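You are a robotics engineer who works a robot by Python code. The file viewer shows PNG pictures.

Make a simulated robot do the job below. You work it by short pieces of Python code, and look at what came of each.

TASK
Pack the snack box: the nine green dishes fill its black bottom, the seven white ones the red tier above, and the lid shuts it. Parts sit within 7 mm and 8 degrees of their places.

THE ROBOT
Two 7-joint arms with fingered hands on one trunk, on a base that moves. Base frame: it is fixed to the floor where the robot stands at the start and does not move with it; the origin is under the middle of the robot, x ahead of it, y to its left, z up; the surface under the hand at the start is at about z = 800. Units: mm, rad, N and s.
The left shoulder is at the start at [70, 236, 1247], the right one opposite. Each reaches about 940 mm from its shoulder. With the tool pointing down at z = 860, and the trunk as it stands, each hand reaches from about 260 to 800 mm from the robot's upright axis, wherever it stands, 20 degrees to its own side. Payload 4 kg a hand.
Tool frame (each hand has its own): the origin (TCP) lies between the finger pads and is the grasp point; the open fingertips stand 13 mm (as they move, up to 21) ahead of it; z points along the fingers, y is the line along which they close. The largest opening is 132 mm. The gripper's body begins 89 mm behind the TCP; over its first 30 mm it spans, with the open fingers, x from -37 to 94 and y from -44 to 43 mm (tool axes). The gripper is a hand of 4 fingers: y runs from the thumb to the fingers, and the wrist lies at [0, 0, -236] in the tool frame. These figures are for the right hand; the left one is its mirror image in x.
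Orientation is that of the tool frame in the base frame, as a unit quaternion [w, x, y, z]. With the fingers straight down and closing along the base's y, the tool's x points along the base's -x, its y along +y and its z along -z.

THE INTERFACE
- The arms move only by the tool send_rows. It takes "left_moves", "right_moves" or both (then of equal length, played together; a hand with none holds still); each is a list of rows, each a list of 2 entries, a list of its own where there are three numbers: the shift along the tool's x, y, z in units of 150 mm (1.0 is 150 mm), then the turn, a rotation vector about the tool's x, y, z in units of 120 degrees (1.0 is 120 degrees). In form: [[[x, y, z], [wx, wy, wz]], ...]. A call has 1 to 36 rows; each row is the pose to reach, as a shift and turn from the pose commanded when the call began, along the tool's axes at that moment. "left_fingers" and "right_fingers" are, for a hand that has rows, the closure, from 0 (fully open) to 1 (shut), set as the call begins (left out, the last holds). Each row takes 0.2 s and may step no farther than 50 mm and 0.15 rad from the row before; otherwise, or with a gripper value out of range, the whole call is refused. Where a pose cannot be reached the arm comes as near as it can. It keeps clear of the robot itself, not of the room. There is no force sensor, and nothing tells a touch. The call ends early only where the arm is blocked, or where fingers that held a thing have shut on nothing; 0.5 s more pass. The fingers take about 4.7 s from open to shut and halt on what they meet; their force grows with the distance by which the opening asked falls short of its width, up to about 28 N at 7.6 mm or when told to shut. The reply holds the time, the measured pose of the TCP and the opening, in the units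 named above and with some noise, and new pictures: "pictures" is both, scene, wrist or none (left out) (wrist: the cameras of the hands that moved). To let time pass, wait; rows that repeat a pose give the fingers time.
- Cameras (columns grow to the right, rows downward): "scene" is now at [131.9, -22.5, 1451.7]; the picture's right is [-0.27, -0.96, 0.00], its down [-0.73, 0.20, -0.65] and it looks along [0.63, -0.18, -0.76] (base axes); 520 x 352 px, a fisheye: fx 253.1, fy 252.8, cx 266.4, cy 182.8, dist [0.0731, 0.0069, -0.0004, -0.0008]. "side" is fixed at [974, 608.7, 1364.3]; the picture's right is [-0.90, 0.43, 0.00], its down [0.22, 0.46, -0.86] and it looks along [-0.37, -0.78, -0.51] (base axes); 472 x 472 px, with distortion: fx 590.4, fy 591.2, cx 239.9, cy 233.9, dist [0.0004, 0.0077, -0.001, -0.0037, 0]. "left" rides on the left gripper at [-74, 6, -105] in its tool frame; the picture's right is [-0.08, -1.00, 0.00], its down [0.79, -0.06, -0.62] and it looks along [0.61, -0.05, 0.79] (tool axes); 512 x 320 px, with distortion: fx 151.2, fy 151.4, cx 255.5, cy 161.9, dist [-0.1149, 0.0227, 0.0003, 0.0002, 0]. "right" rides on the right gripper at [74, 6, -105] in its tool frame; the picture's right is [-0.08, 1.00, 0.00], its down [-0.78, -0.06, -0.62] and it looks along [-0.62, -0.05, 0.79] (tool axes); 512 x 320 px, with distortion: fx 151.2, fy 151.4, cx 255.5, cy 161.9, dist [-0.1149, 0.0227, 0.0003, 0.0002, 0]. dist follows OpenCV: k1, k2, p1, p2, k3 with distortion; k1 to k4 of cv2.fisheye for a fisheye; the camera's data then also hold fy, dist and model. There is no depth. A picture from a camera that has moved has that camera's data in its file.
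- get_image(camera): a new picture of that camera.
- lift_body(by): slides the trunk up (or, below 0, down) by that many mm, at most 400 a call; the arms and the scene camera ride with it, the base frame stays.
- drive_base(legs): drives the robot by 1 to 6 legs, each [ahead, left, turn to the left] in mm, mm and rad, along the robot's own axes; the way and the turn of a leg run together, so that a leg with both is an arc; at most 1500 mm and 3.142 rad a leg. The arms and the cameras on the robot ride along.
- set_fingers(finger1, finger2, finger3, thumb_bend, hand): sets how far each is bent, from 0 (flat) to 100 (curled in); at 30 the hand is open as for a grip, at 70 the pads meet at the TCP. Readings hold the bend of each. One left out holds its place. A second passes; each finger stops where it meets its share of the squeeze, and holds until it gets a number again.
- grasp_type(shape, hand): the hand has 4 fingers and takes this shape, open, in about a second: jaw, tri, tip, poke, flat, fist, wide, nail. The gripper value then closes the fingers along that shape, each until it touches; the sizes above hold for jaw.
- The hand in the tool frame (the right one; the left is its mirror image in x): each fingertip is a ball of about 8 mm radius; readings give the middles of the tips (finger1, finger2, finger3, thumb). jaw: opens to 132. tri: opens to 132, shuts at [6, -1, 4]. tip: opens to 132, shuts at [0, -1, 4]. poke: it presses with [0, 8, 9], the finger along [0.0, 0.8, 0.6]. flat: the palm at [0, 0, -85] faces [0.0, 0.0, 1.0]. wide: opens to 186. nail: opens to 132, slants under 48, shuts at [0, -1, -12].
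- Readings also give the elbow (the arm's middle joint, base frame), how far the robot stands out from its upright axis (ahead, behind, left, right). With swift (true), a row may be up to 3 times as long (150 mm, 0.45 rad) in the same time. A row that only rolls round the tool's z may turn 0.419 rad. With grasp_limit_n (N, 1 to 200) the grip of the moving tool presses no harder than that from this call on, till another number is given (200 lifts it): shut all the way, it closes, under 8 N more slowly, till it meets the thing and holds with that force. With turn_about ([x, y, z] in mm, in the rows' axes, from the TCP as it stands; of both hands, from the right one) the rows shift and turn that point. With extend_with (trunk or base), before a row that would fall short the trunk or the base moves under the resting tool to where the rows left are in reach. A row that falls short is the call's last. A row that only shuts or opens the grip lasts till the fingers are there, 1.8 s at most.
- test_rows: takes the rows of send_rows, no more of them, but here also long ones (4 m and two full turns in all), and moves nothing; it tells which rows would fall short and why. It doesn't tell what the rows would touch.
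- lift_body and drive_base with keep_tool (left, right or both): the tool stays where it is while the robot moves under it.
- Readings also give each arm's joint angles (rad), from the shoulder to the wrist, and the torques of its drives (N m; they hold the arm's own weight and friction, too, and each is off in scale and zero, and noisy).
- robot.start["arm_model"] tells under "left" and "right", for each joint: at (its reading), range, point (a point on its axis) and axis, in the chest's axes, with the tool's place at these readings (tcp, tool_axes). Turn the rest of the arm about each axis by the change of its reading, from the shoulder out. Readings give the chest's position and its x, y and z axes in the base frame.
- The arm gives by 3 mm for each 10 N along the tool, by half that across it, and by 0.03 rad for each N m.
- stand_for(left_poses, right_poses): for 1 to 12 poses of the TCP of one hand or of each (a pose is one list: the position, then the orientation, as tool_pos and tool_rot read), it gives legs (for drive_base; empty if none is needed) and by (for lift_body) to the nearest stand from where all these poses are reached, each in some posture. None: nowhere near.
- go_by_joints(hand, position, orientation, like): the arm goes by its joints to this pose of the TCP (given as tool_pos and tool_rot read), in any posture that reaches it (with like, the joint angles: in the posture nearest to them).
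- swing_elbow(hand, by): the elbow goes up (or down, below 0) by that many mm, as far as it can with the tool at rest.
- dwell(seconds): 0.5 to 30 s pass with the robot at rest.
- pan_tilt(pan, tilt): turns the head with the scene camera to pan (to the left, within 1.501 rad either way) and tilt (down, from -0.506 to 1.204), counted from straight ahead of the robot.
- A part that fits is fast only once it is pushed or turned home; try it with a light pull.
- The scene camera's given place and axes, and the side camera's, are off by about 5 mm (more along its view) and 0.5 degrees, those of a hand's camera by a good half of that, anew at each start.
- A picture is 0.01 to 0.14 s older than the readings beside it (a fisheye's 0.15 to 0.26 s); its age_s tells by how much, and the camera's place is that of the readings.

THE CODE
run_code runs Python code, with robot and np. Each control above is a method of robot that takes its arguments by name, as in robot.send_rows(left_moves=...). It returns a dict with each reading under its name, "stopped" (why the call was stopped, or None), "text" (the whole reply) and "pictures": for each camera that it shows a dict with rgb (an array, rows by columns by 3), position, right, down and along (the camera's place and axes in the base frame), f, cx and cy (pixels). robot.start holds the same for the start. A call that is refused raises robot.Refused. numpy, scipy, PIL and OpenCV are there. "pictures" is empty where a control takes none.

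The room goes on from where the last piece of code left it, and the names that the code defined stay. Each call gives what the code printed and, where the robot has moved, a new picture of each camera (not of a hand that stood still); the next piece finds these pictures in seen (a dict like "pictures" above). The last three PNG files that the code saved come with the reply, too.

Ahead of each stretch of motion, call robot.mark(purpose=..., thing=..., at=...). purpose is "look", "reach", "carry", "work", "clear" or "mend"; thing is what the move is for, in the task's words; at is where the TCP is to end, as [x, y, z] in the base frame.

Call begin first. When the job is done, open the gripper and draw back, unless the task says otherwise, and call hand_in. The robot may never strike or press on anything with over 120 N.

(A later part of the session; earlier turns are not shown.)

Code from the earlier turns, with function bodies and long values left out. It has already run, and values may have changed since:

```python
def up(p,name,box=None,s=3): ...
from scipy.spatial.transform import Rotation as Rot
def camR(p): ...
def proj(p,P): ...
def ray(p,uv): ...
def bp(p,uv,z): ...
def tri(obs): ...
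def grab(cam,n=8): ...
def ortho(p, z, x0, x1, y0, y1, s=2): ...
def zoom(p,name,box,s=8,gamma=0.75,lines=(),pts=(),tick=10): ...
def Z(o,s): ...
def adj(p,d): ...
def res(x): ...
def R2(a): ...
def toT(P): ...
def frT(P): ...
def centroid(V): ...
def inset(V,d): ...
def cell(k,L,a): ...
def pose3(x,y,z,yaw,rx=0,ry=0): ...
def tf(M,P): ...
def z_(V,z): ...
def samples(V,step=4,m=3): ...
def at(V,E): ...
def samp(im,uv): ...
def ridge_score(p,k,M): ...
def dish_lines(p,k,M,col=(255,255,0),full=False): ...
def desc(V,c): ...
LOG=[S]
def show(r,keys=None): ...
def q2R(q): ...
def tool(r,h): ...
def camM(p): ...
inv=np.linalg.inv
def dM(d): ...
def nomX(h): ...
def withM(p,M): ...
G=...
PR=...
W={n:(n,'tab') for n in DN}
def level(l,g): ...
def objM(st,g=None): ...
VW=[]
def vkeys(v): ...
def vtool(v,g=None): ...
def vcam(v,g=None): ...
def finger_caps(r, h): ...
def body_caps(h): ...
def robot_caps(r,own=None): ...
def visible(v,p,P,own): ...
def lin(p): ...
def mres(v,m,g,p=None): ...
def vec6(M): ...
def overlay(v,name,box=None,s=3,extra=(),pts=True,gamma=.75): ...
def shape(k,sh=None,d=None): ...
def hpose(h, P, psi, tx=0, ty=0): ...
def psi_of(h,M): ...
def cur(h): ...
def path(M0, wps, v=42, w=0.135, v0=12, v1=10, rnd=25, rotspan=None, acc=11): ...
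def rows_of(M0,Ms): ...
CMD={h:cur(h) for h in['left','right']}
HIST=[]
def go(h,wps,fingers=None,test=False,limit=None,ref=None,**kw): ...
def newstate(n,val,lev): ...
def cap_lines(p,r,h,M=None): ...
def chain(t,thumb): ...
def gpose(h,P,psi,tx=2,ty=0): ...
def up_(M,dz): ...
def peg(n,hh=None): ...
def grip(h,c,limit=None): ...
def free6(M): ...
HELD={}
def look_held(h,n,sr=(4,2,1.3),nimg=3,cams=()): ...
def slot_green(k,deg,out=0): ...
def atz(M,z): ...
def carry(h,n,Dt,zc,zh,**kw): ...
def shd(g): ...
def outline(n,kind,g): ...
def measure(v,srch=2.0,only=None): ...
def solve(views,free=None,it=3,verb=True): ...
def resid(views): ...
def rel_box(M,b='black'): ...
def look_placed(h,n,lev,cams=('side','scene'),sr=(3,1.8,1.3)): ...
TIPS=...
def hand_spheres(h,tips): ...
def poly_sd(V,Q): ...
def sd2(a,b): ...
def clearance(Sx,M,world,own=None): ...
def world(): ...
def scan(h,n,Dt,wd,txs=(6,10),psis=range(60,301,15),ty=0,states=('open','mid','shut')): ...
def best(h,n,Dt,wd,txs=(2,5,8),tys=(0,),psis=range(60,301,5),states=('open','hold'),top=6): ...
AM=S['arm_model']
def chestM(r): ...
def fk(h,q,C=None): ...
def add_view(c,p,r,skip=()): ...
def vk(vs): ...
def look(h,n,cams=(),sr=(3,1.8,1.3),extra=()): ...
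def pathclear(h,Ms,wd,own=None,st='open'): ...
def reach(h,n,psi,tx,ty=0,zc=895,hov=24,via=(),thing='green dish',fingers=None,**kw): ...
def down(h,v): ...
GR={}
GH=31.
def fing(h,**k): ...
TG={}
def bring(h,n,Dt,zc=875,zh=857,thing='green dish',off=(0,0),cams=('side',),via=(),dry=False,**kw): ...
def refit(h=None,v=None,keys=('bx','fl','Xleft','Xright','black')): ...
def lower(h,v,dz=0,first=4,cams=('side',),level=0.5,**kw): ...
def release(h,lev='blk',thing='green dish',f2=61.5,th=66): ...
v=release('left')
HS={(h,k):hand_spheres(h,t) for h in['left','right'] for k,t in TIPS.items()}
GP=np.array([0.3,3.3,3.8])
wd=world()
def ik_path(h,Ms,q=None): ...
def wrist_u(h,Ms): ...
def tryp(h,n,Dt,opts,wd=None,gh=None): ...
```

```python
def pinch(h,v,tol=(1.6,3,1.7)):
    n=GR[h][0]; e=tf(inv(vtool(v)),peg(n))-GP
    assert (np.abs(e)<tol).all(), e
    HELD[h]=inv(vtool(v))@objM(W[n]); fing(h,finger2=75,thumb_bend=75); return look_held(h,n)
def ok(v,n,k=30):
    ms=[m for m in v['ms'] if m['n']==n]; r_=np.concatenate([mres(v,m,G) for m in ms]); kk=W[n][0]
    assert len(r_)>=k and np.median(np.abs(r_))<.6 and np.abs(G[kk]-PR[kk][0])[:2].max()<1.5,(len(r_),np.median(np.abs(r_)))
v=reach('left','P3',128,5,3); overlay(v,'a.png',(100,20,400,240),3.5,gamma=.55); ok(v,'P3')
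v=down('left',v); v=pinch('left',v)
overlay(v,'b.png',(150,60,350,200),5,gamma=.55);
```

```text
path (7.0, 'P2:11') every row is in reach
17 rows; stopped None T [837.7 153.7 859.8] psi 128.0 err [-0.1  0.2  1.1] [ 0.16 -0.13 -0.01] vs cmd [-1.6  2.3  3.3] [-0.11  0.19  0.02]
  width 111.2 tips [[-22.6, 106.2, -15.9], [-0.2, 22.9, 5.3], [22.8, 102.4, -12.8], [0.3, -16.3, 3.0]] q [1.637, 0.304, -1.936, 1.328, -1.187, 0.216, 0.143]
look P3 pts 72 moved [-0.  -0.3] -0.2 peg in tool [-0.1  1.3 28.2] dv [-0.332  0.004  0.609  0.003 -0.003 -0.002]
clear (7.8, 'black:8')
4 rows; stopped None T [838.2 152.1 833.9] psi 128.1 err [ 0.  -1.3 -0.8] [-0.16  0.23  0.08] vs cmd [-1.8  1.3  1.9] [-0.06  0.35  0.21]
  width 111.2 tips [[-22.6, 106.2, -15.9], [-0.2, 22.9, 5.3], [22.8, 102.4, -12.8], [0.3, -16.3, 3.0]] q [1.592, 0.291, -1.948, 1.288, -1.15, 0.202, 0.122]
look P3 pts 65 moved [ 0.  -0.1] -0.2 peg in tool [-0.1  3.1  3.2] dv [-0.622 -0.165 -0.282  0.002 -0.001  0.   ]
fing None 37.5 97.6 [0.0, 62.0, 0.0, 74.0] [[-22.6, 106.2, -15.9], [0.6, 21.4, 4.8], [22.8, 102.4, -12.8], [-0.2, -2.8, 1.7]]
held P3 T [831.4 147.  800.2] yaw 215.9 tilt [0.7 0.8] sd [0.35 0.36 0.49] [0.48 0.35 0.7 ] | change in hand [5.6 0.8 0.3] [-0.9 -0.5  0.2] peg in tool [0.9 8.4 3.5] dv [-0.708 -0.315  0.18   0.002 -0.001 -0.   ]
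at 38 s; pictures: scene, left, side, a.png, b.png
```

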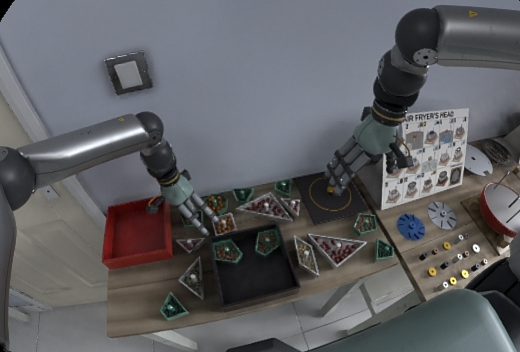

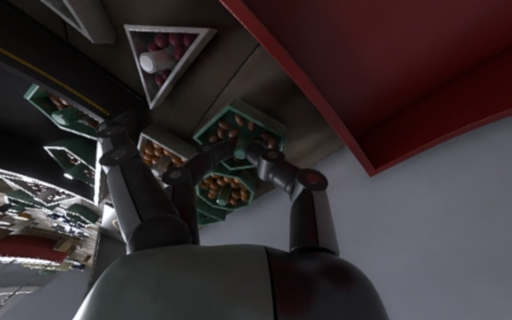

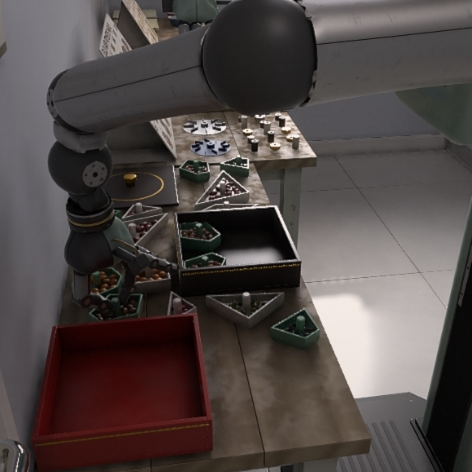

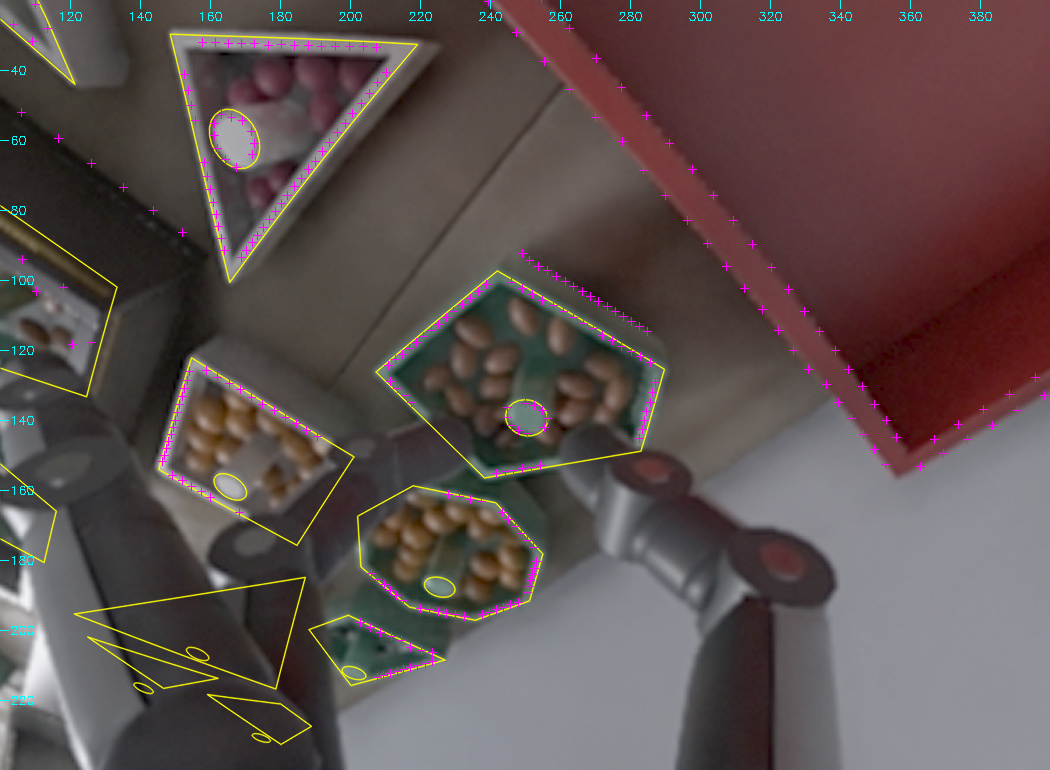

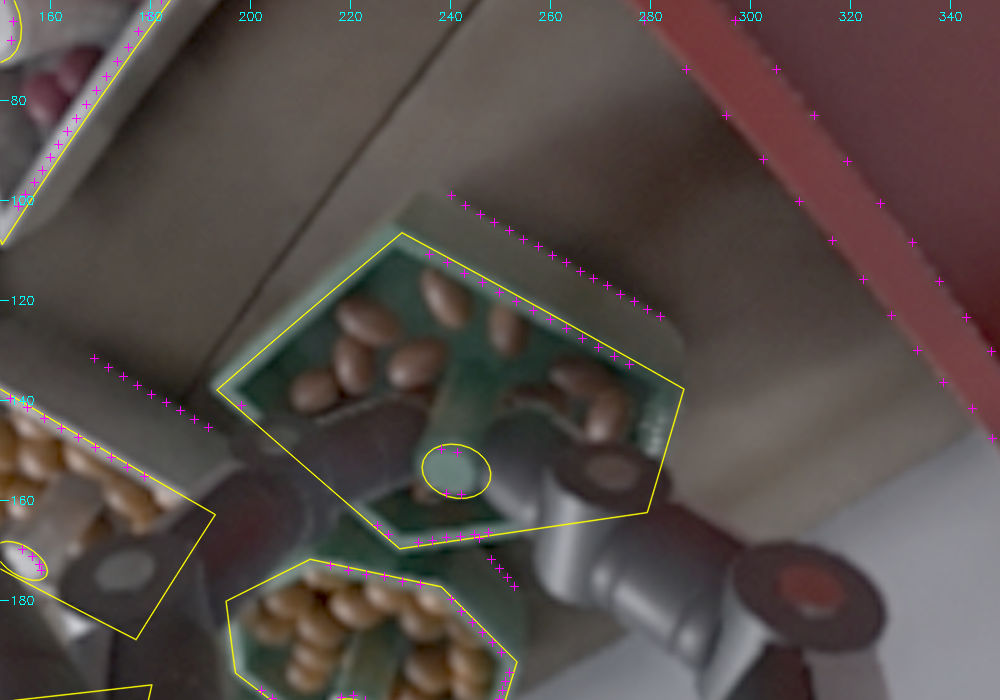

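```python
def sync(h,held=True):
    t=np.array(LOG[-1][h+'_fingertips'],float); o=t.copy(); c=t.copy()
    if held: o[1,1]+=6.3; o[3,1]-=6.3
    else: c[1,1]=15; c[3,1]=-9.5
    HS[h,'open']=hand_spheres(h,o); HS[h,'hold']=hand_spheres(h,c)
def pinch(h,v,tol=(1.6,3,1.7)):
    n=GR[h][0]; e=tf(inv(vtool(v)),peg(n))-GP
    assert (np.abs(e)<tol).all(), e
    HELD[h]=inv(vtool(v))@objM(W[n]); r=fing(h,finger2=75,thumb_bend=70.5); t=np.array(r[h+'_fingertips'])
    HELD[h][1,3]+=(t[1,1]+t[3,1])/2+.6-tf(HELD[h],[0,0,GH])[1]; sync(h); return look_held(h,n)
sync('left')
v=bring('left','P3',slot_green('P',135,0.3),off=(-1,0),cams=('side','scene'))
overlay(v,'a.png',(60,0,440,250),3.5,gamma=.5);
```

```text
path (10.2, 'black:2') (7.4, 'black:0') every row is in reach at place (3.9, 'black:4')
17 rows; stopped None T [588.7  56.1 888.2] psi 46.9 err [-0.   0.3 -2.5] [ 0.09 -0.2  -0.19] vs cmd [-1.3  0.8  1.3] [0.03 0.15 0.01]
  width 95.2 tips [[-22.6, 106.2, -15.9], [0.3, 23.1, 4.9], [22.8, 102.4, -12.8], [0.1, -0.7, -0.2]] q [1.751, 0.12, -1.899, 2.044, -1.19, 0.122, -0.421]
held P3 T [583.4  57.3 855. ] yaw 134.9 tilt [-10.8  -5.7] sd [0.25 0.27 0.45] [0.45 0.7  0.48] | change in hand [-3.7  0.5  0.6] [ 0.1 12.2  0.2] peg in tool [ 1.2 11.3  3.8] dv [ 1.033 -0.284  0.161 -0.     0.002  0.001]
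in box [-51.9  50.   54.9 134.9  -8.6  -8.6] want [-54.3  54.3   7.1 135.    0.    0. ]
at 41 s; pictures: scene, left, side, a.png
```

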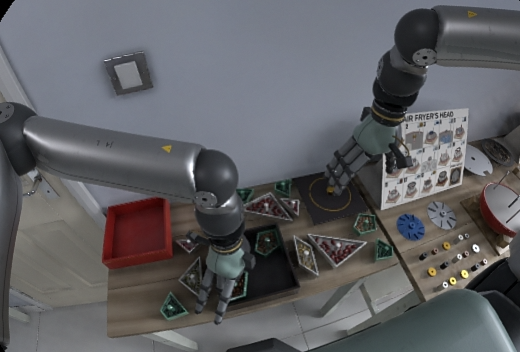

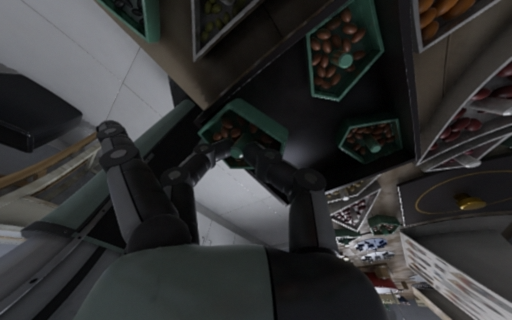

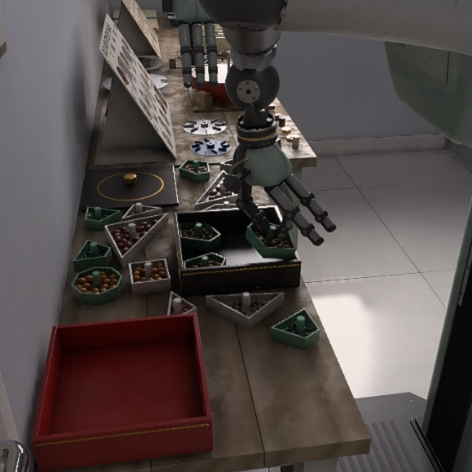

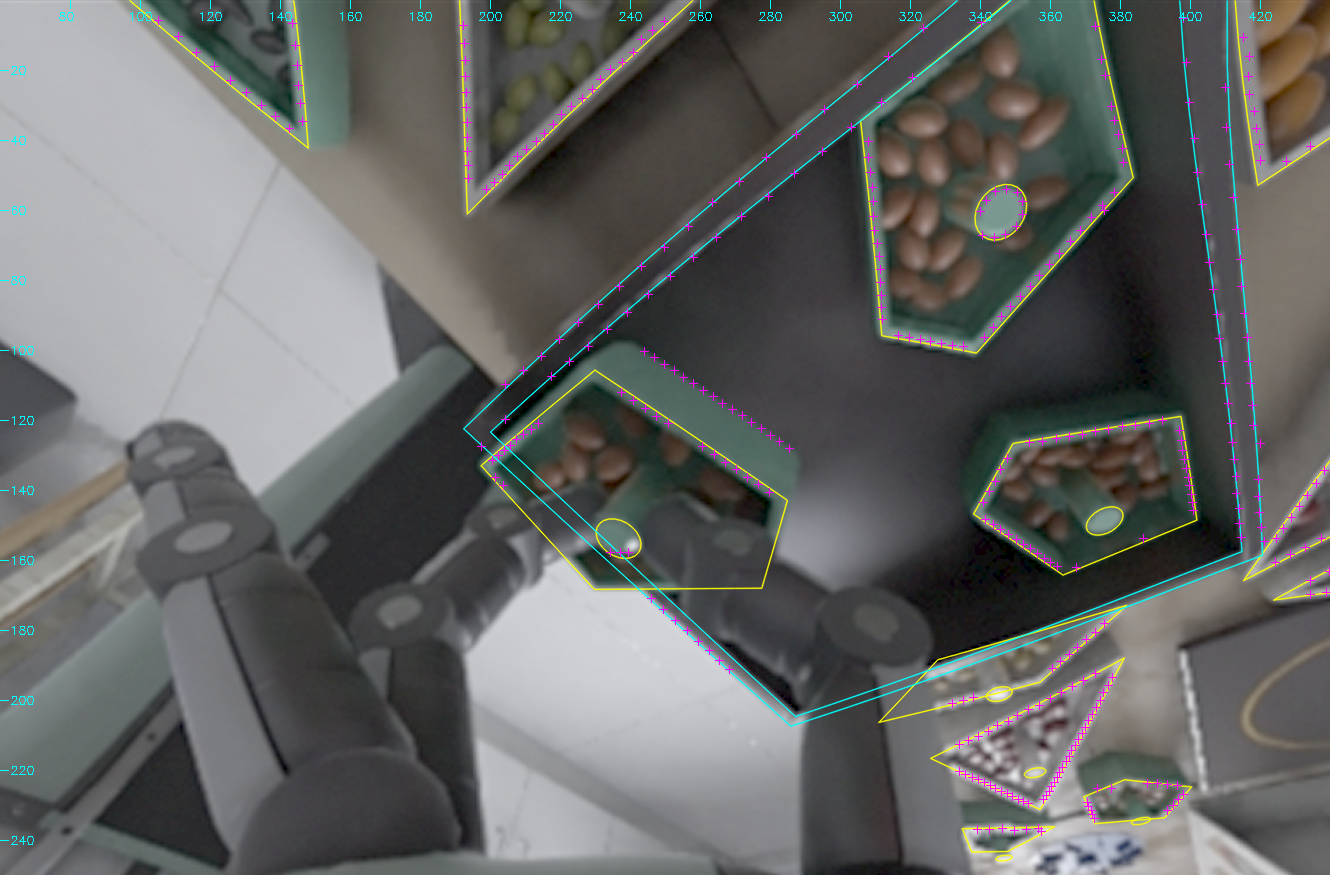

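```python
Dt=slot_green('P',135,-2); TG['left']=('P3',Dt); sync('left'); Hi=inv(HELD['left'])
print(clearance(HS['left','open'],slot_green('P',135,.3)@Hi,world(),'P3'))
wp=[atz(Dt,853)@Hi,atz(Dt,835)@Hi]
go('left',wp,ref=vtool(v),test=True,v=16,w=.08,v0=6,v1=6,rnd=6)
go('left',wp,ref=vtool(v),v=16,w=.08,v0=6,v1=6,rnd=6)
v=look_held('left','P3',cams=('side','scene')); print(rel_box(objM(W['P3'])))
overlay(v,'a.png',(60,0,440,250),3.5,gamma=.5);
```

```text
(10.4, 'black:4')
7 every row is in reach
left fingertips at the last pose, as now bent (base frame): [[554.0, -26.0, 911.0], [570.0, -102.0, 869.0], [516.0, -52.0, 910.0], [583.0, -123.0, 867.0]]
7 rows; stopped None T [592.6  53.6 866.9] psi 47.1 err [0.5 0.6 0.6] [-0.15  0.13  0.09] vs cmd [-1.6  0.6  1.8] [-0.18  0.38  0.03]
  width 95.2 tips [[-22.6, 106.2, -15.9], [0.6, 22.8, 6.3], [22.8, 102.4, -12.8], [0.1, -0.7, -0.2]] q [1.758, -0.033, -2.014, 1.801, -1.187, 0.365, -0.522]
held P3 T [583.6  60.6 836.9] yaw 135.3 tilt [-1.  0.] sd [0.29 0.26 0.3 ] [0.41 0.52 0.38] | change in hand [-0.7 -0.6  1.5] [0.3 0.8 0.4] peg in tool [ 0.5 11.5  2.2] dv [ 0.117  0.137  0.298  0.001 -0.     0.003]
[-51.7  53.3  36.7 135.4  -1.   -0.3]
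at 43 s; pictures: scene, left, side, a.png
```

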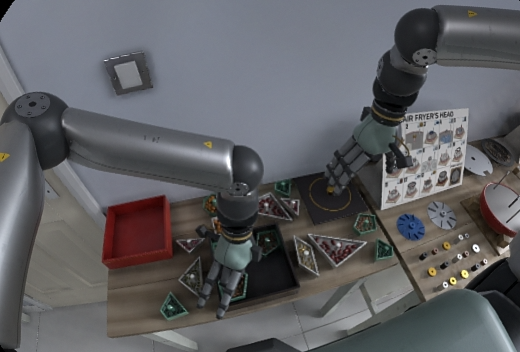

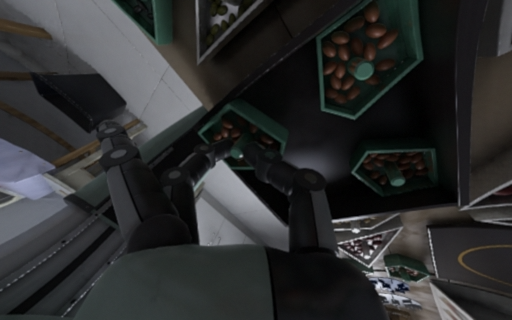

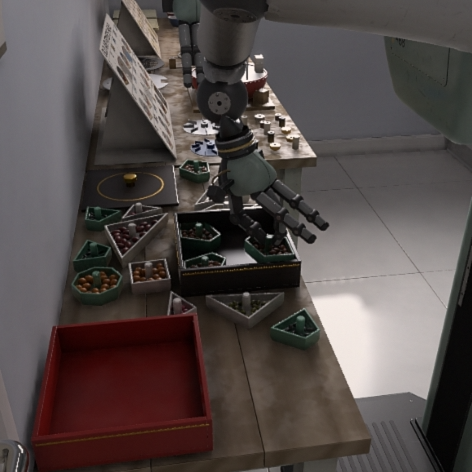

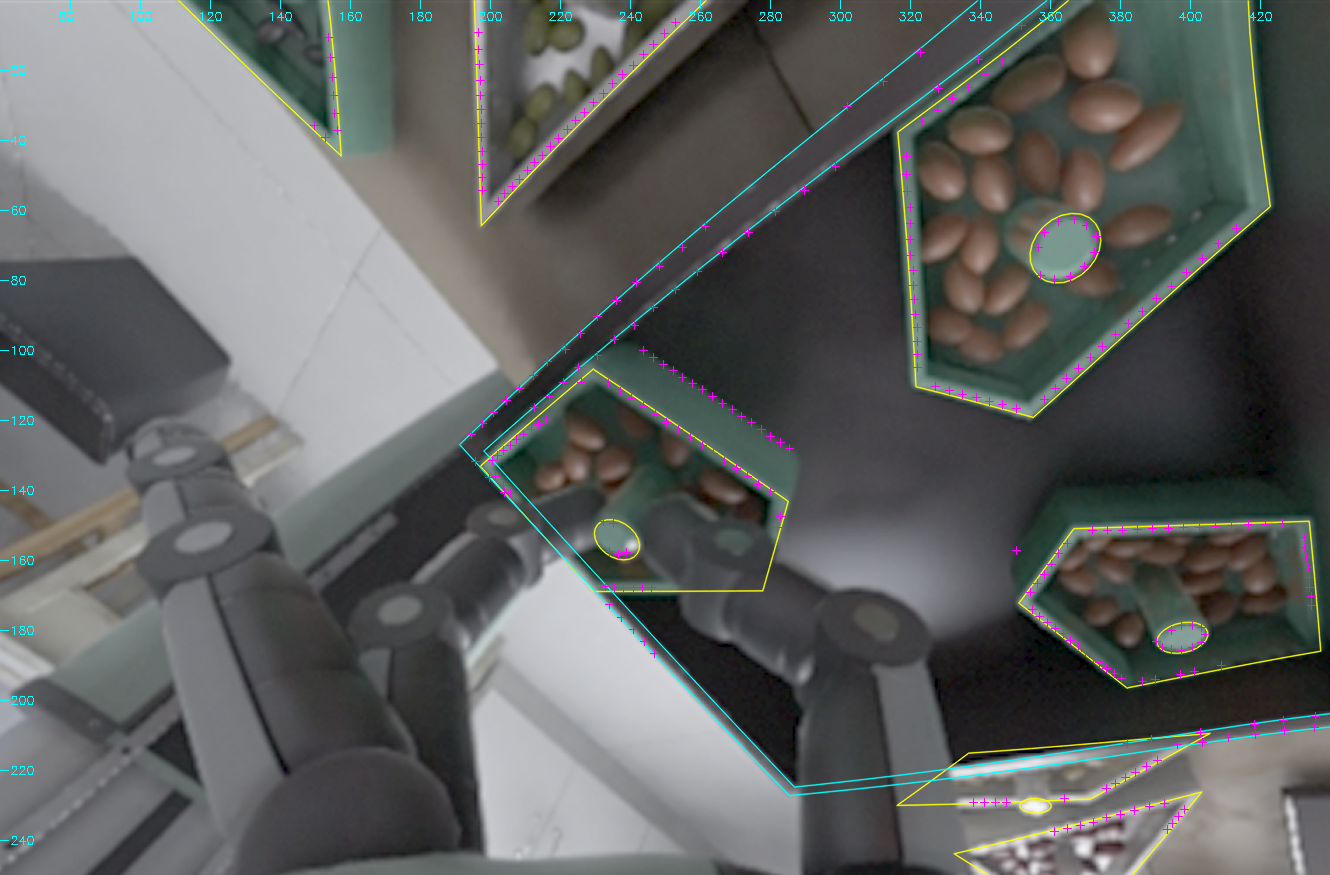

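```python
TG['left']=('P3',slot_green('P',135,0.3))
v=lower('left',v,dz=-0.6,first=12)
def seated(h,tol=1.6,ang=1.5):
    n,Dt=TG[h]; d=free6(inv(Dt)@objM(W[n])); print('off',d[:3].round(1),np.degrees(d[3:]).round(1))
    assert np.hypot(d[0],d[1])<tol and abs(np.degrees(d[3]))<ang and d[2]<1.7 and np.abs(np.degrees(d[4:])).max()<3
seated('left')
v=release('left',f2=57.5,th=70.5)
overlay(v,'a.png',(60,0,440,250),3,gamma=.5);
```

```text
6 rows; stopped None T [590.   54.1 836.7] psi 47.3 err [ 0.1 -0.2  0.3] [ 0.05 -0.47  0.57] vs cmd [-1.9  0.4  1.9] [-0.2  -0.07  0.43]
  width 95.2 tips [[-22.6, 106.2, -15.9], [0.5, 23.4, 5.4], [22.8, 102.4, -12.8], [0.1, -0.7, -0.2]] q [1.703, -0.058, -2.058, 1.763, -1.166, 0.319, -0.534]
held P3 T [582.5  61.8 807.7] yaw 134.5 tilt [-1.  -1.2] sd [0.41 0.37 0.4 ] [0.54 0.69 0.46] | change in hand [-0.5 -0.6  0.6] [-0.5  0.7 -0.9] peg in tool [ 0.2 11.5  1.6] dv [-0.628  0.082 -0.185  0.002  0.001  0.004]
in box [-52.7  54.5   7.5 134.5  -0.7  -1.4] want [-54.3  54.3   7.1 135.    0.    0. ]
off [-1.  -1.3  0.4] [-0.5 -0.5  1.5]
fing None 45.9 102.8 [0.0, 58.0, 0.0, 70.0] [[-22.6, 106.2, -15.9], [0.3, 28.3, 6.7], [22.8, 102.4, -12.8], [-0.9, -8.1, 3.8]]
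placed P3 [-53.   54.8   7.1 134.8   0.    0. ] [0.141 0.179 0.007] dv [-0.119  0.654  0.709  0.     0.002  0.001]
at 46 s; pictures: scene, left, side, a.png
```

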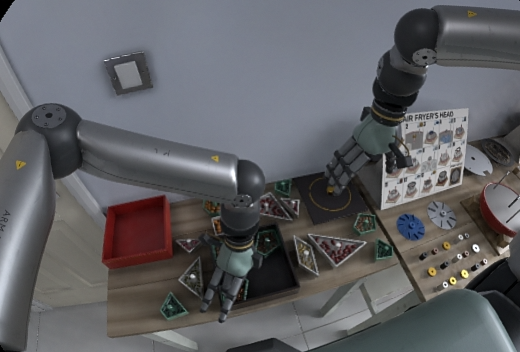

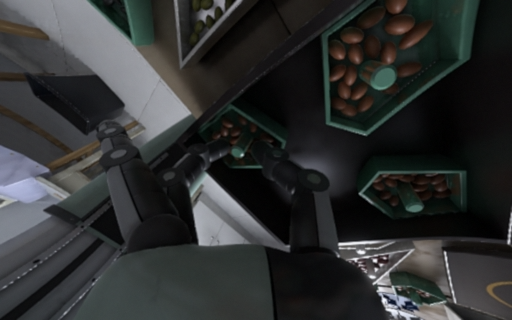

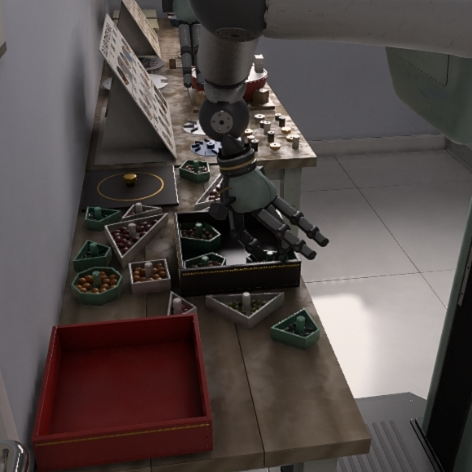

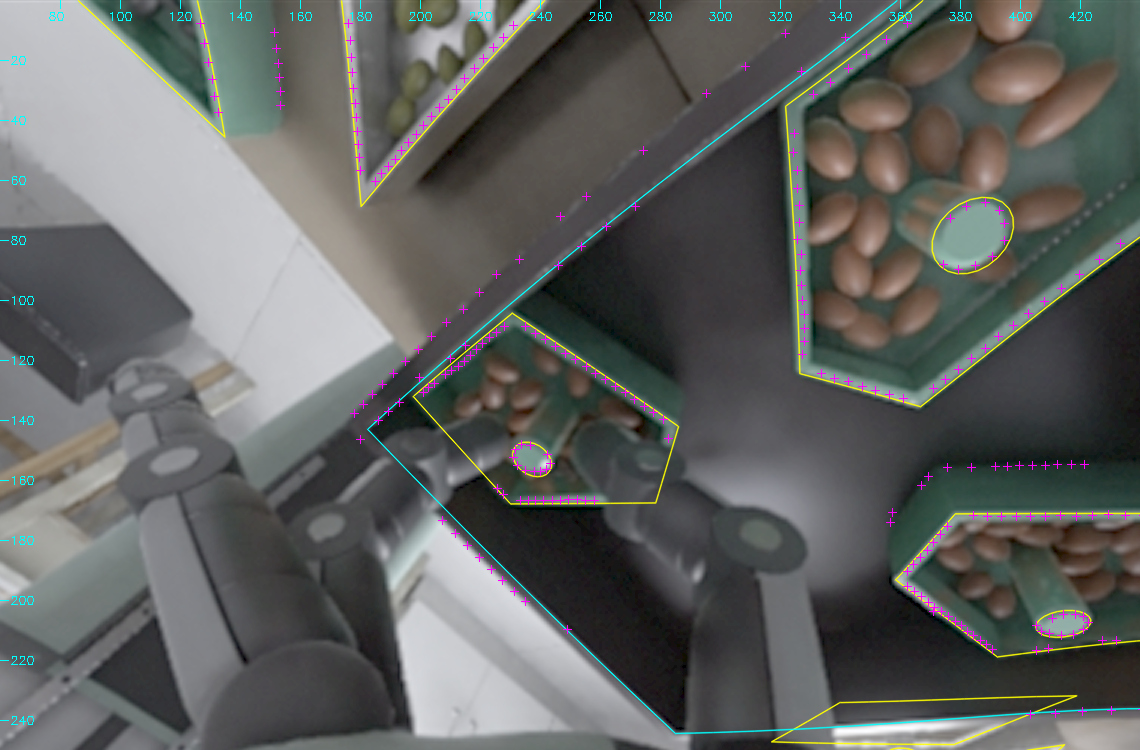

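```python
TIPS['open']=[[23,102,-12],[0,19.5,5],[-23,102,-12],[0,-18.5,3.5]]; TIPS['hold']=[[23,102,-12],[0,12.5,4.5],[-23,102,-12],[0,-12,3]]
HS={(h,k):hand_spheres(h,t) for h in['left','right'] for k,t in TIPS.items()}; GP=np.array([0.3,0.3,4.0])
tryp('left','K1',slot_green('K',270),[(95,5,3),(100,5,0),(100,6,3),(105,6,3),(110,6,3),(115,6,3),(122,6,3)])
def pinch(h,v,tol=(1.6,3,1.7)):
    n=GR[h][0]; e=tf(inv(vtool(v)),peg(n))-GP
    assert (np.abs(e)<tol).all(), e
    HELD[h]=inv(vtool(v))@objM(W[n]); r=fing(h,finger1=0,finger2=75,finger3=0,thumb_bend=68.5); t=np.array(r[h+'_fingertips'])
    HELD[h][1,3]+=(t[1,1]+t[3,1])/2+.6-tf(HELD[h],[0,0,GH])[1]; sync(h); return look_held(h,n)
go('left',[up_(cur('left'),22)],v=20,v0=11,v1=12)
v=reach('left','K1',101,6,3,fingers=0.835,zc=888); overlay(v,'a.png',(100,20,400,240),3.5,gamma=.55); print(LOG[-1]['left_shape'])
```

```text
(95, 5, 3) (21.0, 'table:11') (4.9, 'black:10') (array([ 650.,   16., 1076.]), array([ 1.68,  0.69, -2.11,  2.31, -1.1 , -0.16,  0.06]))
(100, 5, 0) (21.0, 'table:11') (4.0, 'P2:11') (array([ 650.,   16., 1077.]), array([ 1.68,  0.64, -2.11,  2.3 , -1.13, -0.15,  0.19]))
(100, 6, 3) (20.7, 'table:11') (3.8, 'P2:11') (array([ 650.,   16., 1077.]), array([ 1.67,  0.7 , -2.1 ,  2.31, -1.1 , -0.15,  0.12]))
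(105, 6, 3) (20.7, 'table:11') (2.9, 'P2:11') (array([ 650.,   16., 1076.]), array([ 1.67,  0.72, -2.09,  2.31, -1.1 , -0.16,  0.2 ]))
(110, 6, 3) (20.7, 'table:11') (2.1, 'P2:11') (array([ 650.,   16., 1076.]), array([ 1.66,  0.73, -2.09,  2.32, -1.1 , -0.17,  0.29]))
(115, 6, 3) (20.7, 'table:11') (1.5, 'P2:11') (array([ 650.,   16., 1077.]), array([ 1.65,  0.74, -2.08,  2.33, -1.1 , -0.18,  0.37]))
(122, 6, 3) (20.7, 'table:11') (0.7, 'P2:11') (array([ 650.,   16., 1077.]), array([ 1.64,  0.75, -2.07,  2.33, -1.1 , -0.2 ,  0.48]))
2 rows; stopped None T [589.7  53.6 858.8] psi 47.0 err [-1.3  0.  -1.8] [-0. -0. -0.] vs cmd [-2.3  0.1  2. ] [-0.26  0.06  0.2 ]
  width 104.1 tips [[-22.6, 106.2, -15.9], [0.3, 29.3, 6.2], [22.8, 102.4, -12.8], [-0.2, -9.2, 2.7]] q [1.74, -0.042, -2.023, 1.796, -1.189, 0.349, -0.52]
path (12.3, 'K1:11') every row is in reach
12 rows; stopped None T [571.1 227.5 859.3] psi 101.0 err [ 0.4 -0.8  0.2] [ 0.18  0.25 -0.02] vs cmd [-2.5 -0.6  1.3] [-0.08  0.31  0.18]
  width 21.2 tips [[-23.3, 101.0, -11.2], [-0.1, 18.7, 5.3], [22.8, 102.3, -11.8], [0.4, -20.1, 3.6]] q [1.737, 0.716, -2.073, 2.36, -1.129, -0.087, 0.192]
look K1 pts 55 moved [-0.1 -0.3] -0.4 peg in tool [-1.2 -1.3 28.4] dv [-0.014 -0.635 -0.375 -0.001 -0.001 -0.   ]
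tip
at 50 s; pictures: scene, left, side, a.png
```

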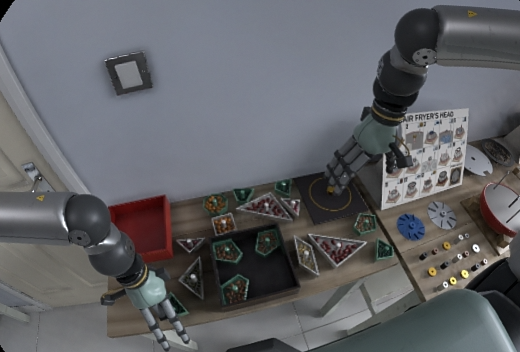

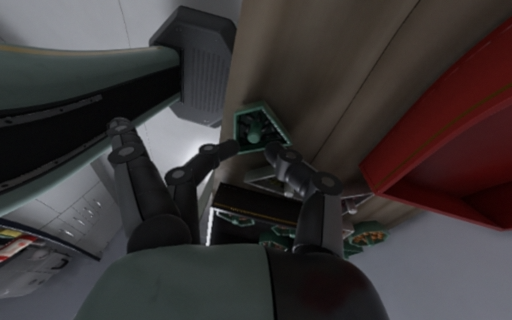

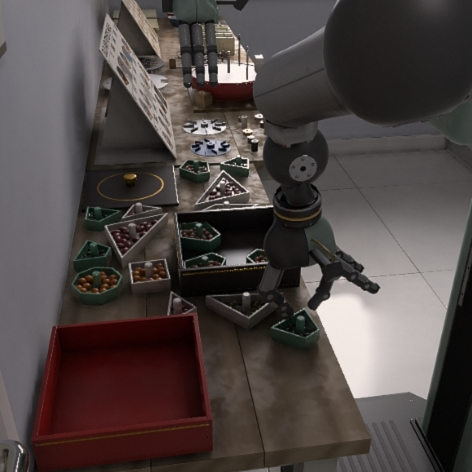

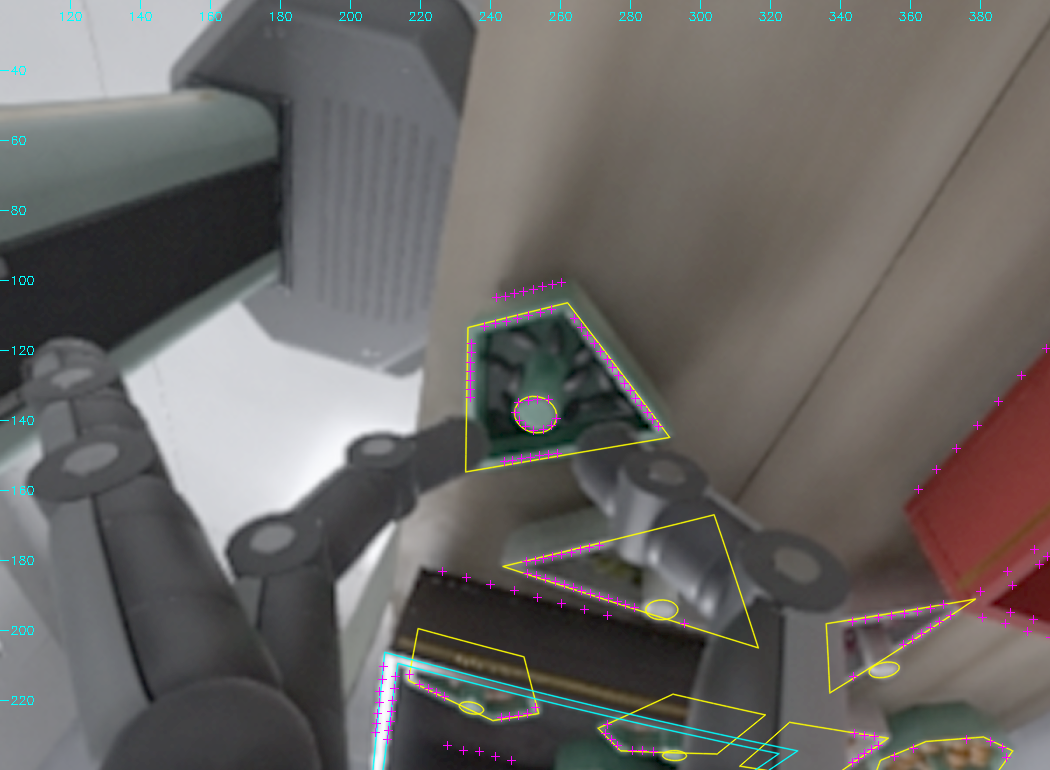

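```python
def own_clear(h,n,M,D_,st='open'):
    Sx=HS[h,st]; Q=tf(inv(D_)@M,Sx[:,:3]); d=sd2(np.abs(poly_sd(shape(n[0]),Q[:,:2]))-1,Q[:,2]-23)-Sx[:,3]; return round(d.min(),1),int(Sx[d.argmin(),4])
def down(h,v):
    n,psi,tx,ty=GR[h]; Mg=gpose(h,peg(n),psi,tx,ty); print('clear',clearance(HS[h,'open'],Mg,world(),n),'own rim',own_clear(h,n,Mg,objM(W[n])))
    go(h,[up_(Mg,13),up_(Mg,.5)],ref=vtool(v),v=12,v0=8,v1=5,rnd=6); return look(h,n)
GH=31.8; GR['left']=('K1',99,5,3); sync('left',False); ok(v,'K1')
v=down('left',v); v=pinch('left',v)
overlay(v,'b.png',(150,60,350,200),4,gamma=.55);
Dt=slot_green('K',270,0.3)@pose3(0,-0.6,0,0)
v=bring('left','K1',Dt,off=(-1,0))
overlay(v,'a.png',(60,0,440,250),3,gamma=.5);
```

```text
clear (21.6, 'table:11') own rim (np.float64(1.0), 11)
4 rows; stopped None T [569.3 229.3 839.1] psi 99.0 err [-0.7  1.8  2.7] [ 0.05 -0.01 -0.01] vs cmd [-2.7  1.1  4.3] [0.   0.33 0.19]
  width 21.2 tips [[-23.3, 101.0, -11.2], [-0.1, 18.7, 5.3], [22.8, 102.3, -11.8], [-0.1, -19.6, 4.0]] q [1.686, 0.703, -2.1, 2.344, -1.11, -0.169, 0.143]
look K1 pts 54 moved [-0.1  0.1] -0.1 peg in tool [ 1.6 -0.3  6.5] dv [ 0.074 -0.481  0.709  0.    -0.    -0.   ]
Traceback (most recent call last):
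  File "code43", line 8, in <module>
    v=down('left',v); v=pinch('left',v)
                        ~~~~~^^^^^^^^^^
  File "code42", line 7, in pinch
    assert (np.abs(e)<tol).all(), e
           ~~~~~~~~~~~~~~~~~~~^^
AssertionError: [ 1.325 -0.64   2.46 ]
at 51 s; pictures: scene, left, side
```

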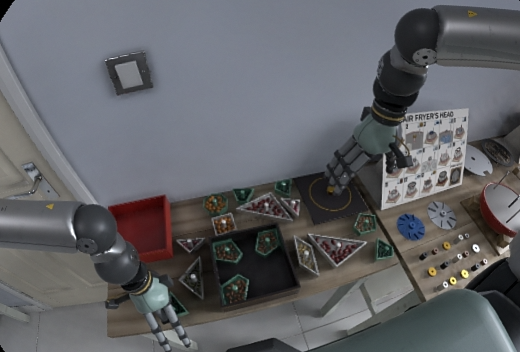

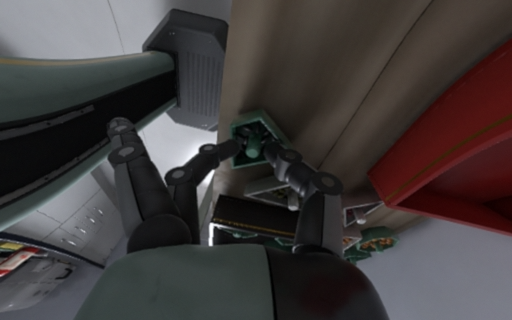

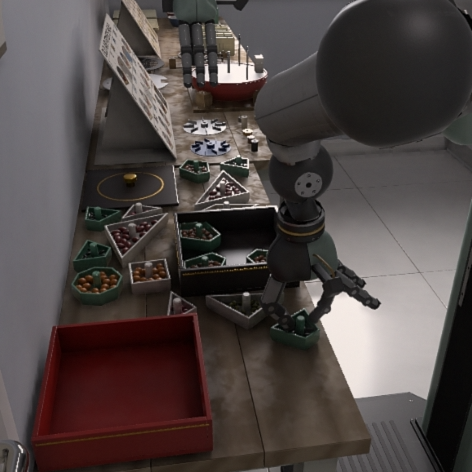

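```python
i=0
for r in LOG[3:]:
    M=tool(r,'left'); hs=[x for x in HIST if np.allclose(x[2],M)]
    vs=[a for a in VW if a['r'] is r and a['c']=='left']
    F=fk('left',r['left_joint angles'],chestM(LOG[2]))[0]
    if hs: C=hs[0][1]
    print(r['clock'],'mv' if hs else '  ','read-cmd',(M[:3,3]-C[:3,3]).round(1),'vis-cmd',(vtool(vs[-1])[:3,3]-C[:3,3]).round(1) if vs else None,'fk-cmd',(F[:3,3]-C[:3,3]).round(1),r['chest position'],r['trunk travel left (down, up)'],r['left_joint torques'][:4])
```

```text
7.6 mv read-cmd [-4.2  1.5  2.3] vis-cmd [-3.7  1.   1.9] fk-cmd [-6.   2.3  3.1] [258.4, -7.0, 1245.3] [-726.0, 214.0] [9.02, 0.19, 6.38, 0.96]
9.3 mv read-cmd [-1.8  0.4  2. ] vis-cmd [-2.4  0.1  2. ] fk-cmd [-4.4  0.4  3.8] [259.4, -7.0, 1243.6] [-726.0, 214.0] [9.87, 2.29, 5.68, 1.17]
11.0    read-cmd [-1.8  0.7  2.1] vis-cmd [-2.5 -0.1  1.4] fk-cmd [-4.3  0.8  3.8] [259.3, -6.9, 1243.6] [-726.0, 214.0] [10.2, 2.87, 6.26, 1.68]
14.8 mv read-cmd [-0.5  0.3  1.7] vis-cmd [-0.8  0.7  1.9] fk-cmd [-2.8  1.9  4. ] [259.9, -9.0, 1245.7] [-726.0, 214.0] [12.94, 3.95, 8.85, 0.19]
16.8 mv read-cmd [-1.3 -0.5  3.7] vis-cmd [-1.1  0.7  2.9] fk-cmd [-1.8  1.3  4.6] [259.2, -8.0, 1246.1] [-726.0, 214.0] [12.08, 2.94, 6.59, -0.55]
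18.5    read-cmd [-1.1  1.2  1.9] vis-cmd [-1.1  0.8  1.3] fk-cmd [-1.9  2.8  3. ] [259.7, -8.2, 1245.9] [-726.0, 214.0] [13.97, 3.38, 7.86, -0.3]
22.0 mv read-cmd [-2.3 -0.1  1. ] vis-cmd [-2.6  0.   1.6] fk-cmd [-4.6  0.1  1.5] [258.4, -7.3, 1247.9] [-726.0, 214.0] [11.27, 2.15, 6.41, 0.28]
23.3 mv read-cmd [-2.5  1.6  0.6] vis-cmd [-2.8  1.6  0.7] fk-cmd [-4.1  2.1  1.9] [259.1, -6.5, 1245.3] [-726.0, 214.0] [11.52, 2.14, 5.94, 1.07]
24.4    read-cmd [-2.2  1.1  1.1] vis-cmd [-2.5  1.2  0.9] fk-cmd [-3.5  1.4  2.5] [259.2, -6.7, 1245.3] [-726.0, 214.0] [11.54, 2.56, 5.87, 0.93]
28.0 mv read-cmd [-1.2  0.8  0.9] vis-cmd [-0.1  2.3  2. ] fk-cmd [-2.3  3.7  2.5] [259.4, -9.3, 1247.1] [-726.0, 214.0] [13.13, 5.22, 7.57, -0.76]
30.0 mv read-cmd [-1.4  1.8  3.5] vis-cmd [-1.7  0.7  3. ] fk-cmd [-4.4  1.8  3. ] [259.3, -9.5, 1247.1] [-726.0, 214.0] [13.31, 4.57, 7.59, -1.03]
31.3    read-cmd [-1.5  1.9  4. ] vis-cmd [-2.  1.  3.] fk-cmd [-3.5  2.3  3.7] [259.2, -9.4, 1247.1] [-726.0, 214.0] [12.6, 4.08, 7.03, -0.9]
35.2 mv read-cmd [-1.6  2.3  3.3] vis-cmd [-1.7  2.5  2.7] fk-cmd [-3.5  4.1  5. ] [259.5, -9.9, 1245.7] [-726.0, 214.0] [16.48, 3.4, 8.02, -0.74]
36.4 mv read-cmd [-1.8  1.3  1.9] vis-cmd [-1.8  2.   2.2] fk-cmd [-3.   2.3  4.9] [259.6, -9.9, 1245.7] [-726.0, 214.0] [15.95, 2.93, 7.47, -0.18]
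37.5    read-cmd [-1.7  1.4  2.1] vis-cmd [-1.6  2.2  1.9] fk-cmd [-3.   2.3  4.9] [259.6, -9.8, 1245.7] [-726.0, 214.0] [15.74, 3.09, 7.77, -0.68]
41.4 mv read-cmd [-1.3  0.8  1.3] vis-cmd [-2.   0.1  1.2] fk-cmd [-3.9  1.1  2.1] [259.2, -8.7, 1246.0] [-726.0, 214.0] [12.07, 4.35, 7.87, 0.4]
43.1 mv read-cmd [-1.6  0.6  1.8] vis-cmd [-1.8  0.7  1.6] fk-cmd [-3.   2.1  2.5] [259.1, -9.0, 1245.5] [-726.0, 214.0] [12.58, 4.46, 8.12, -0.23]
44.6 mv read-cmd [-1.9  0.4  1.9] vis-cmd [-1.4  0.7  2. ] fk-cmd [-2.8  1.8  3. ] [258.0, -8.9, 1246.7] [-726.0, 214.0] [12.36, 3.42, 6.38, -0.11]
45.9    read-cmd [-1.  -0.   3.8] vis-cmd [-1.4  0.7  3.3] fk-cmd [-2.6  2.2  4.3] [257.8, -8.8, 1246.7] [-726.0, 214.0] [11.56, 3.59, 5.57, 0.06]
46.7 mv read-cmd [-2.3  0.1  2. ] vis-cmd None fk-cmd [-3.4  2.7  2.4] [257.9, -8.6, 1246.7] [-726.0, 214.0] [12.12, 3.48, 7.26, 0.09]
49.6 mv read-cmd [-2.5 -0.6  1.3] vis-cmd [-1.9 -0.6  1.6] fk-cmd [-3.4  0.8  2.5] [258.7, -6.6, 1245.4] [-726.0, 214.0] [9.78, 2.69, 6.15, 1.31]
50.6 mv read-cmd [-2.7  1.1  4.3] vis-cmd [-2.3  1.   3.6] fk-cmd [-3.9  2.2  4.4] [258.7, -6.6, 1245.4] [-726.0, 214.0] [10.08, 2.58, 5.6, 1.78]
at 51 s; pictures: none, as the robot has not moved
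```

```python
def bias(h):
    hs=[x for x in HIST if x[0]==h][-16:]
    if not hs: return np.zeros(3),np.zeros(3)
    w=np.linspace(.5,1,len(hs))
    return np.average([m[:3,3]-c[:3,3] for _,c,m in hs],0,w),np.average([Rot.from_matrix(m[:3,:3]@c[:3,:3].T).as_rotvec() for _,c,m in hs],0,w)
def refp(h,meas=None,a=.25):
    b,rb=bias(h); E=CMD[h].copy(); E[:3,3]+=b; E[:3,:3]=Rot.from_rotvec(rb).as_matrix()@E[:3,:3]
    return E@dM(a*vec6(inv(E)@(cur(h) if meas is None else meas)))
def go(h,wps,fingers=None,test=False,limit=None,ref=None,a=.25,**kw):
    M0=refp(h,ref,a); Ms=path(M0,wps,**kw); ar={h+'_moves':rows_of(M0,Ms)}
    if test: print(len(Ms),robot.test_rows(**ar)['text']); return Ms
    if fingers is not None: ar[h+'_fingers']=fingers
    if limit: ar['grasp_limit_n']=limit
    r=robot.send_rows(**ar); LOG.append(r); CMD[h]=CMD[h]@inv(M0)@Ms[-1]; M=cur(h); HIST.append((h,CMD[h].copy(),M))
    er=lambda A:np.degrees(Rot.from_matrix(M[:3,:3]@A[:3,:3].T).as_rotvec()).round(2)
    print(len(Ms),'rows; stopped',r['stopped'],'T',toT(M[:3,3]).round(1),'psi',psi_of(h,M).round(1),'err',(M[:3,3]-Ms[-1][:3,3]).round(1),er(Ms[-1]),'tips',r[h+'_fingertips'][1::2],'q',np.round(r[h+'_joint angles'],2))
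    assert r['stopped'] is None and np.linalg.norm(M[:3,3]-Ms[-1][:3,3])<7, r['text']
    return r
Mg=gpose('left',peg('K1'),99,5,3); go('left',[Mg],ref=vtool(v),a=.6); v=look('left','K1')
v=pinch('left',v)
overlay(v,'b.png',(150,60,350,200),4,gamma=.55);
Dt=slot_green('K',270,0.3)@pose3(0,-0.6,0,0)
v=bring('left','K1',Dt,off=(-.7,0))
overlay(v,'a.png',(60,0,440,250),3,gamma=.5);
```

```text
1 rows; stopped None T [569.3 227.4 834. ] psi 99.0 err [-1.2 -0.1 -1.9] [ 0.12 -0.1  -0.01] tips [[0.5, 17.7, 4.7], [-0.1, -19.6, 4.0]] q [ 1.68  0.7  -2.1   2.34 -1.11 -0.18  0.14]
look K1 pts 53 moved [0.3 0. ] 0.4 peg in tool [ 0.1 -0.   3.8] dv [-0.067 -0.987 -1.853  0.001  0.    -0.001]
fing None 53.1 104.7 [0.0, 68.0, 0.0, 70.0] [[-23.0, 103.2, -11.5], [-0.2, 13.1, 3.7], [22.7, 103.2, -13.4], [0.1, -13.3, 4.6]]
held K1 T [569.1 226.1 798.8] yaw 302.2 tilt [-0.2 -0.1] sd [0.39 0.48 0.52] [0.51 0.48 0.7 ] | change in hand [ 1.  -0.8 -0.4] [ 0.1 -0.2 -0.1] peg in tool [1.2 0.9 4.3] dv [ 0.265  0.043  0.052  0.001 -0.002  0.002]
path (25.6, 'table:11') (7.3, 'black:0') every row is in reach at place (3.2, 'P2:11')
15 rows; stopped None T [636.3 -57.4 892.7] psi 67.0 err [-0.6 -2.  -0.2] [-0.27 -0.14  0.13] tips [[-0.2, 11.8, 4.6], [-0.1, -14.1, 6.3]] q [ 1.78 -0.17 -1.92  1.62 -1.14  0.28 -0.18]
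held K1 T [632.9 -57.2 856.8] yaw 268.2 tilt [4.6 4.3] sd [0.47 0.33 0.33] [0.6  0.55 0.75] | change in hand [-1.8 -2.1  0.7] [-5.6  3.4 -2. ] peg in tool [0.9 0.  3.7] dv [ 0.377 -0.737  0.704 -0.002  0.002 -0.001]
in box [ -2.2 -64.5  56.6 268.2   3.2   5.5] want [ -0.6 -64.1   7.1 270.   -0.   -0. ]
at 57 s; pictures: scene, left, side, b.png, a.png
```

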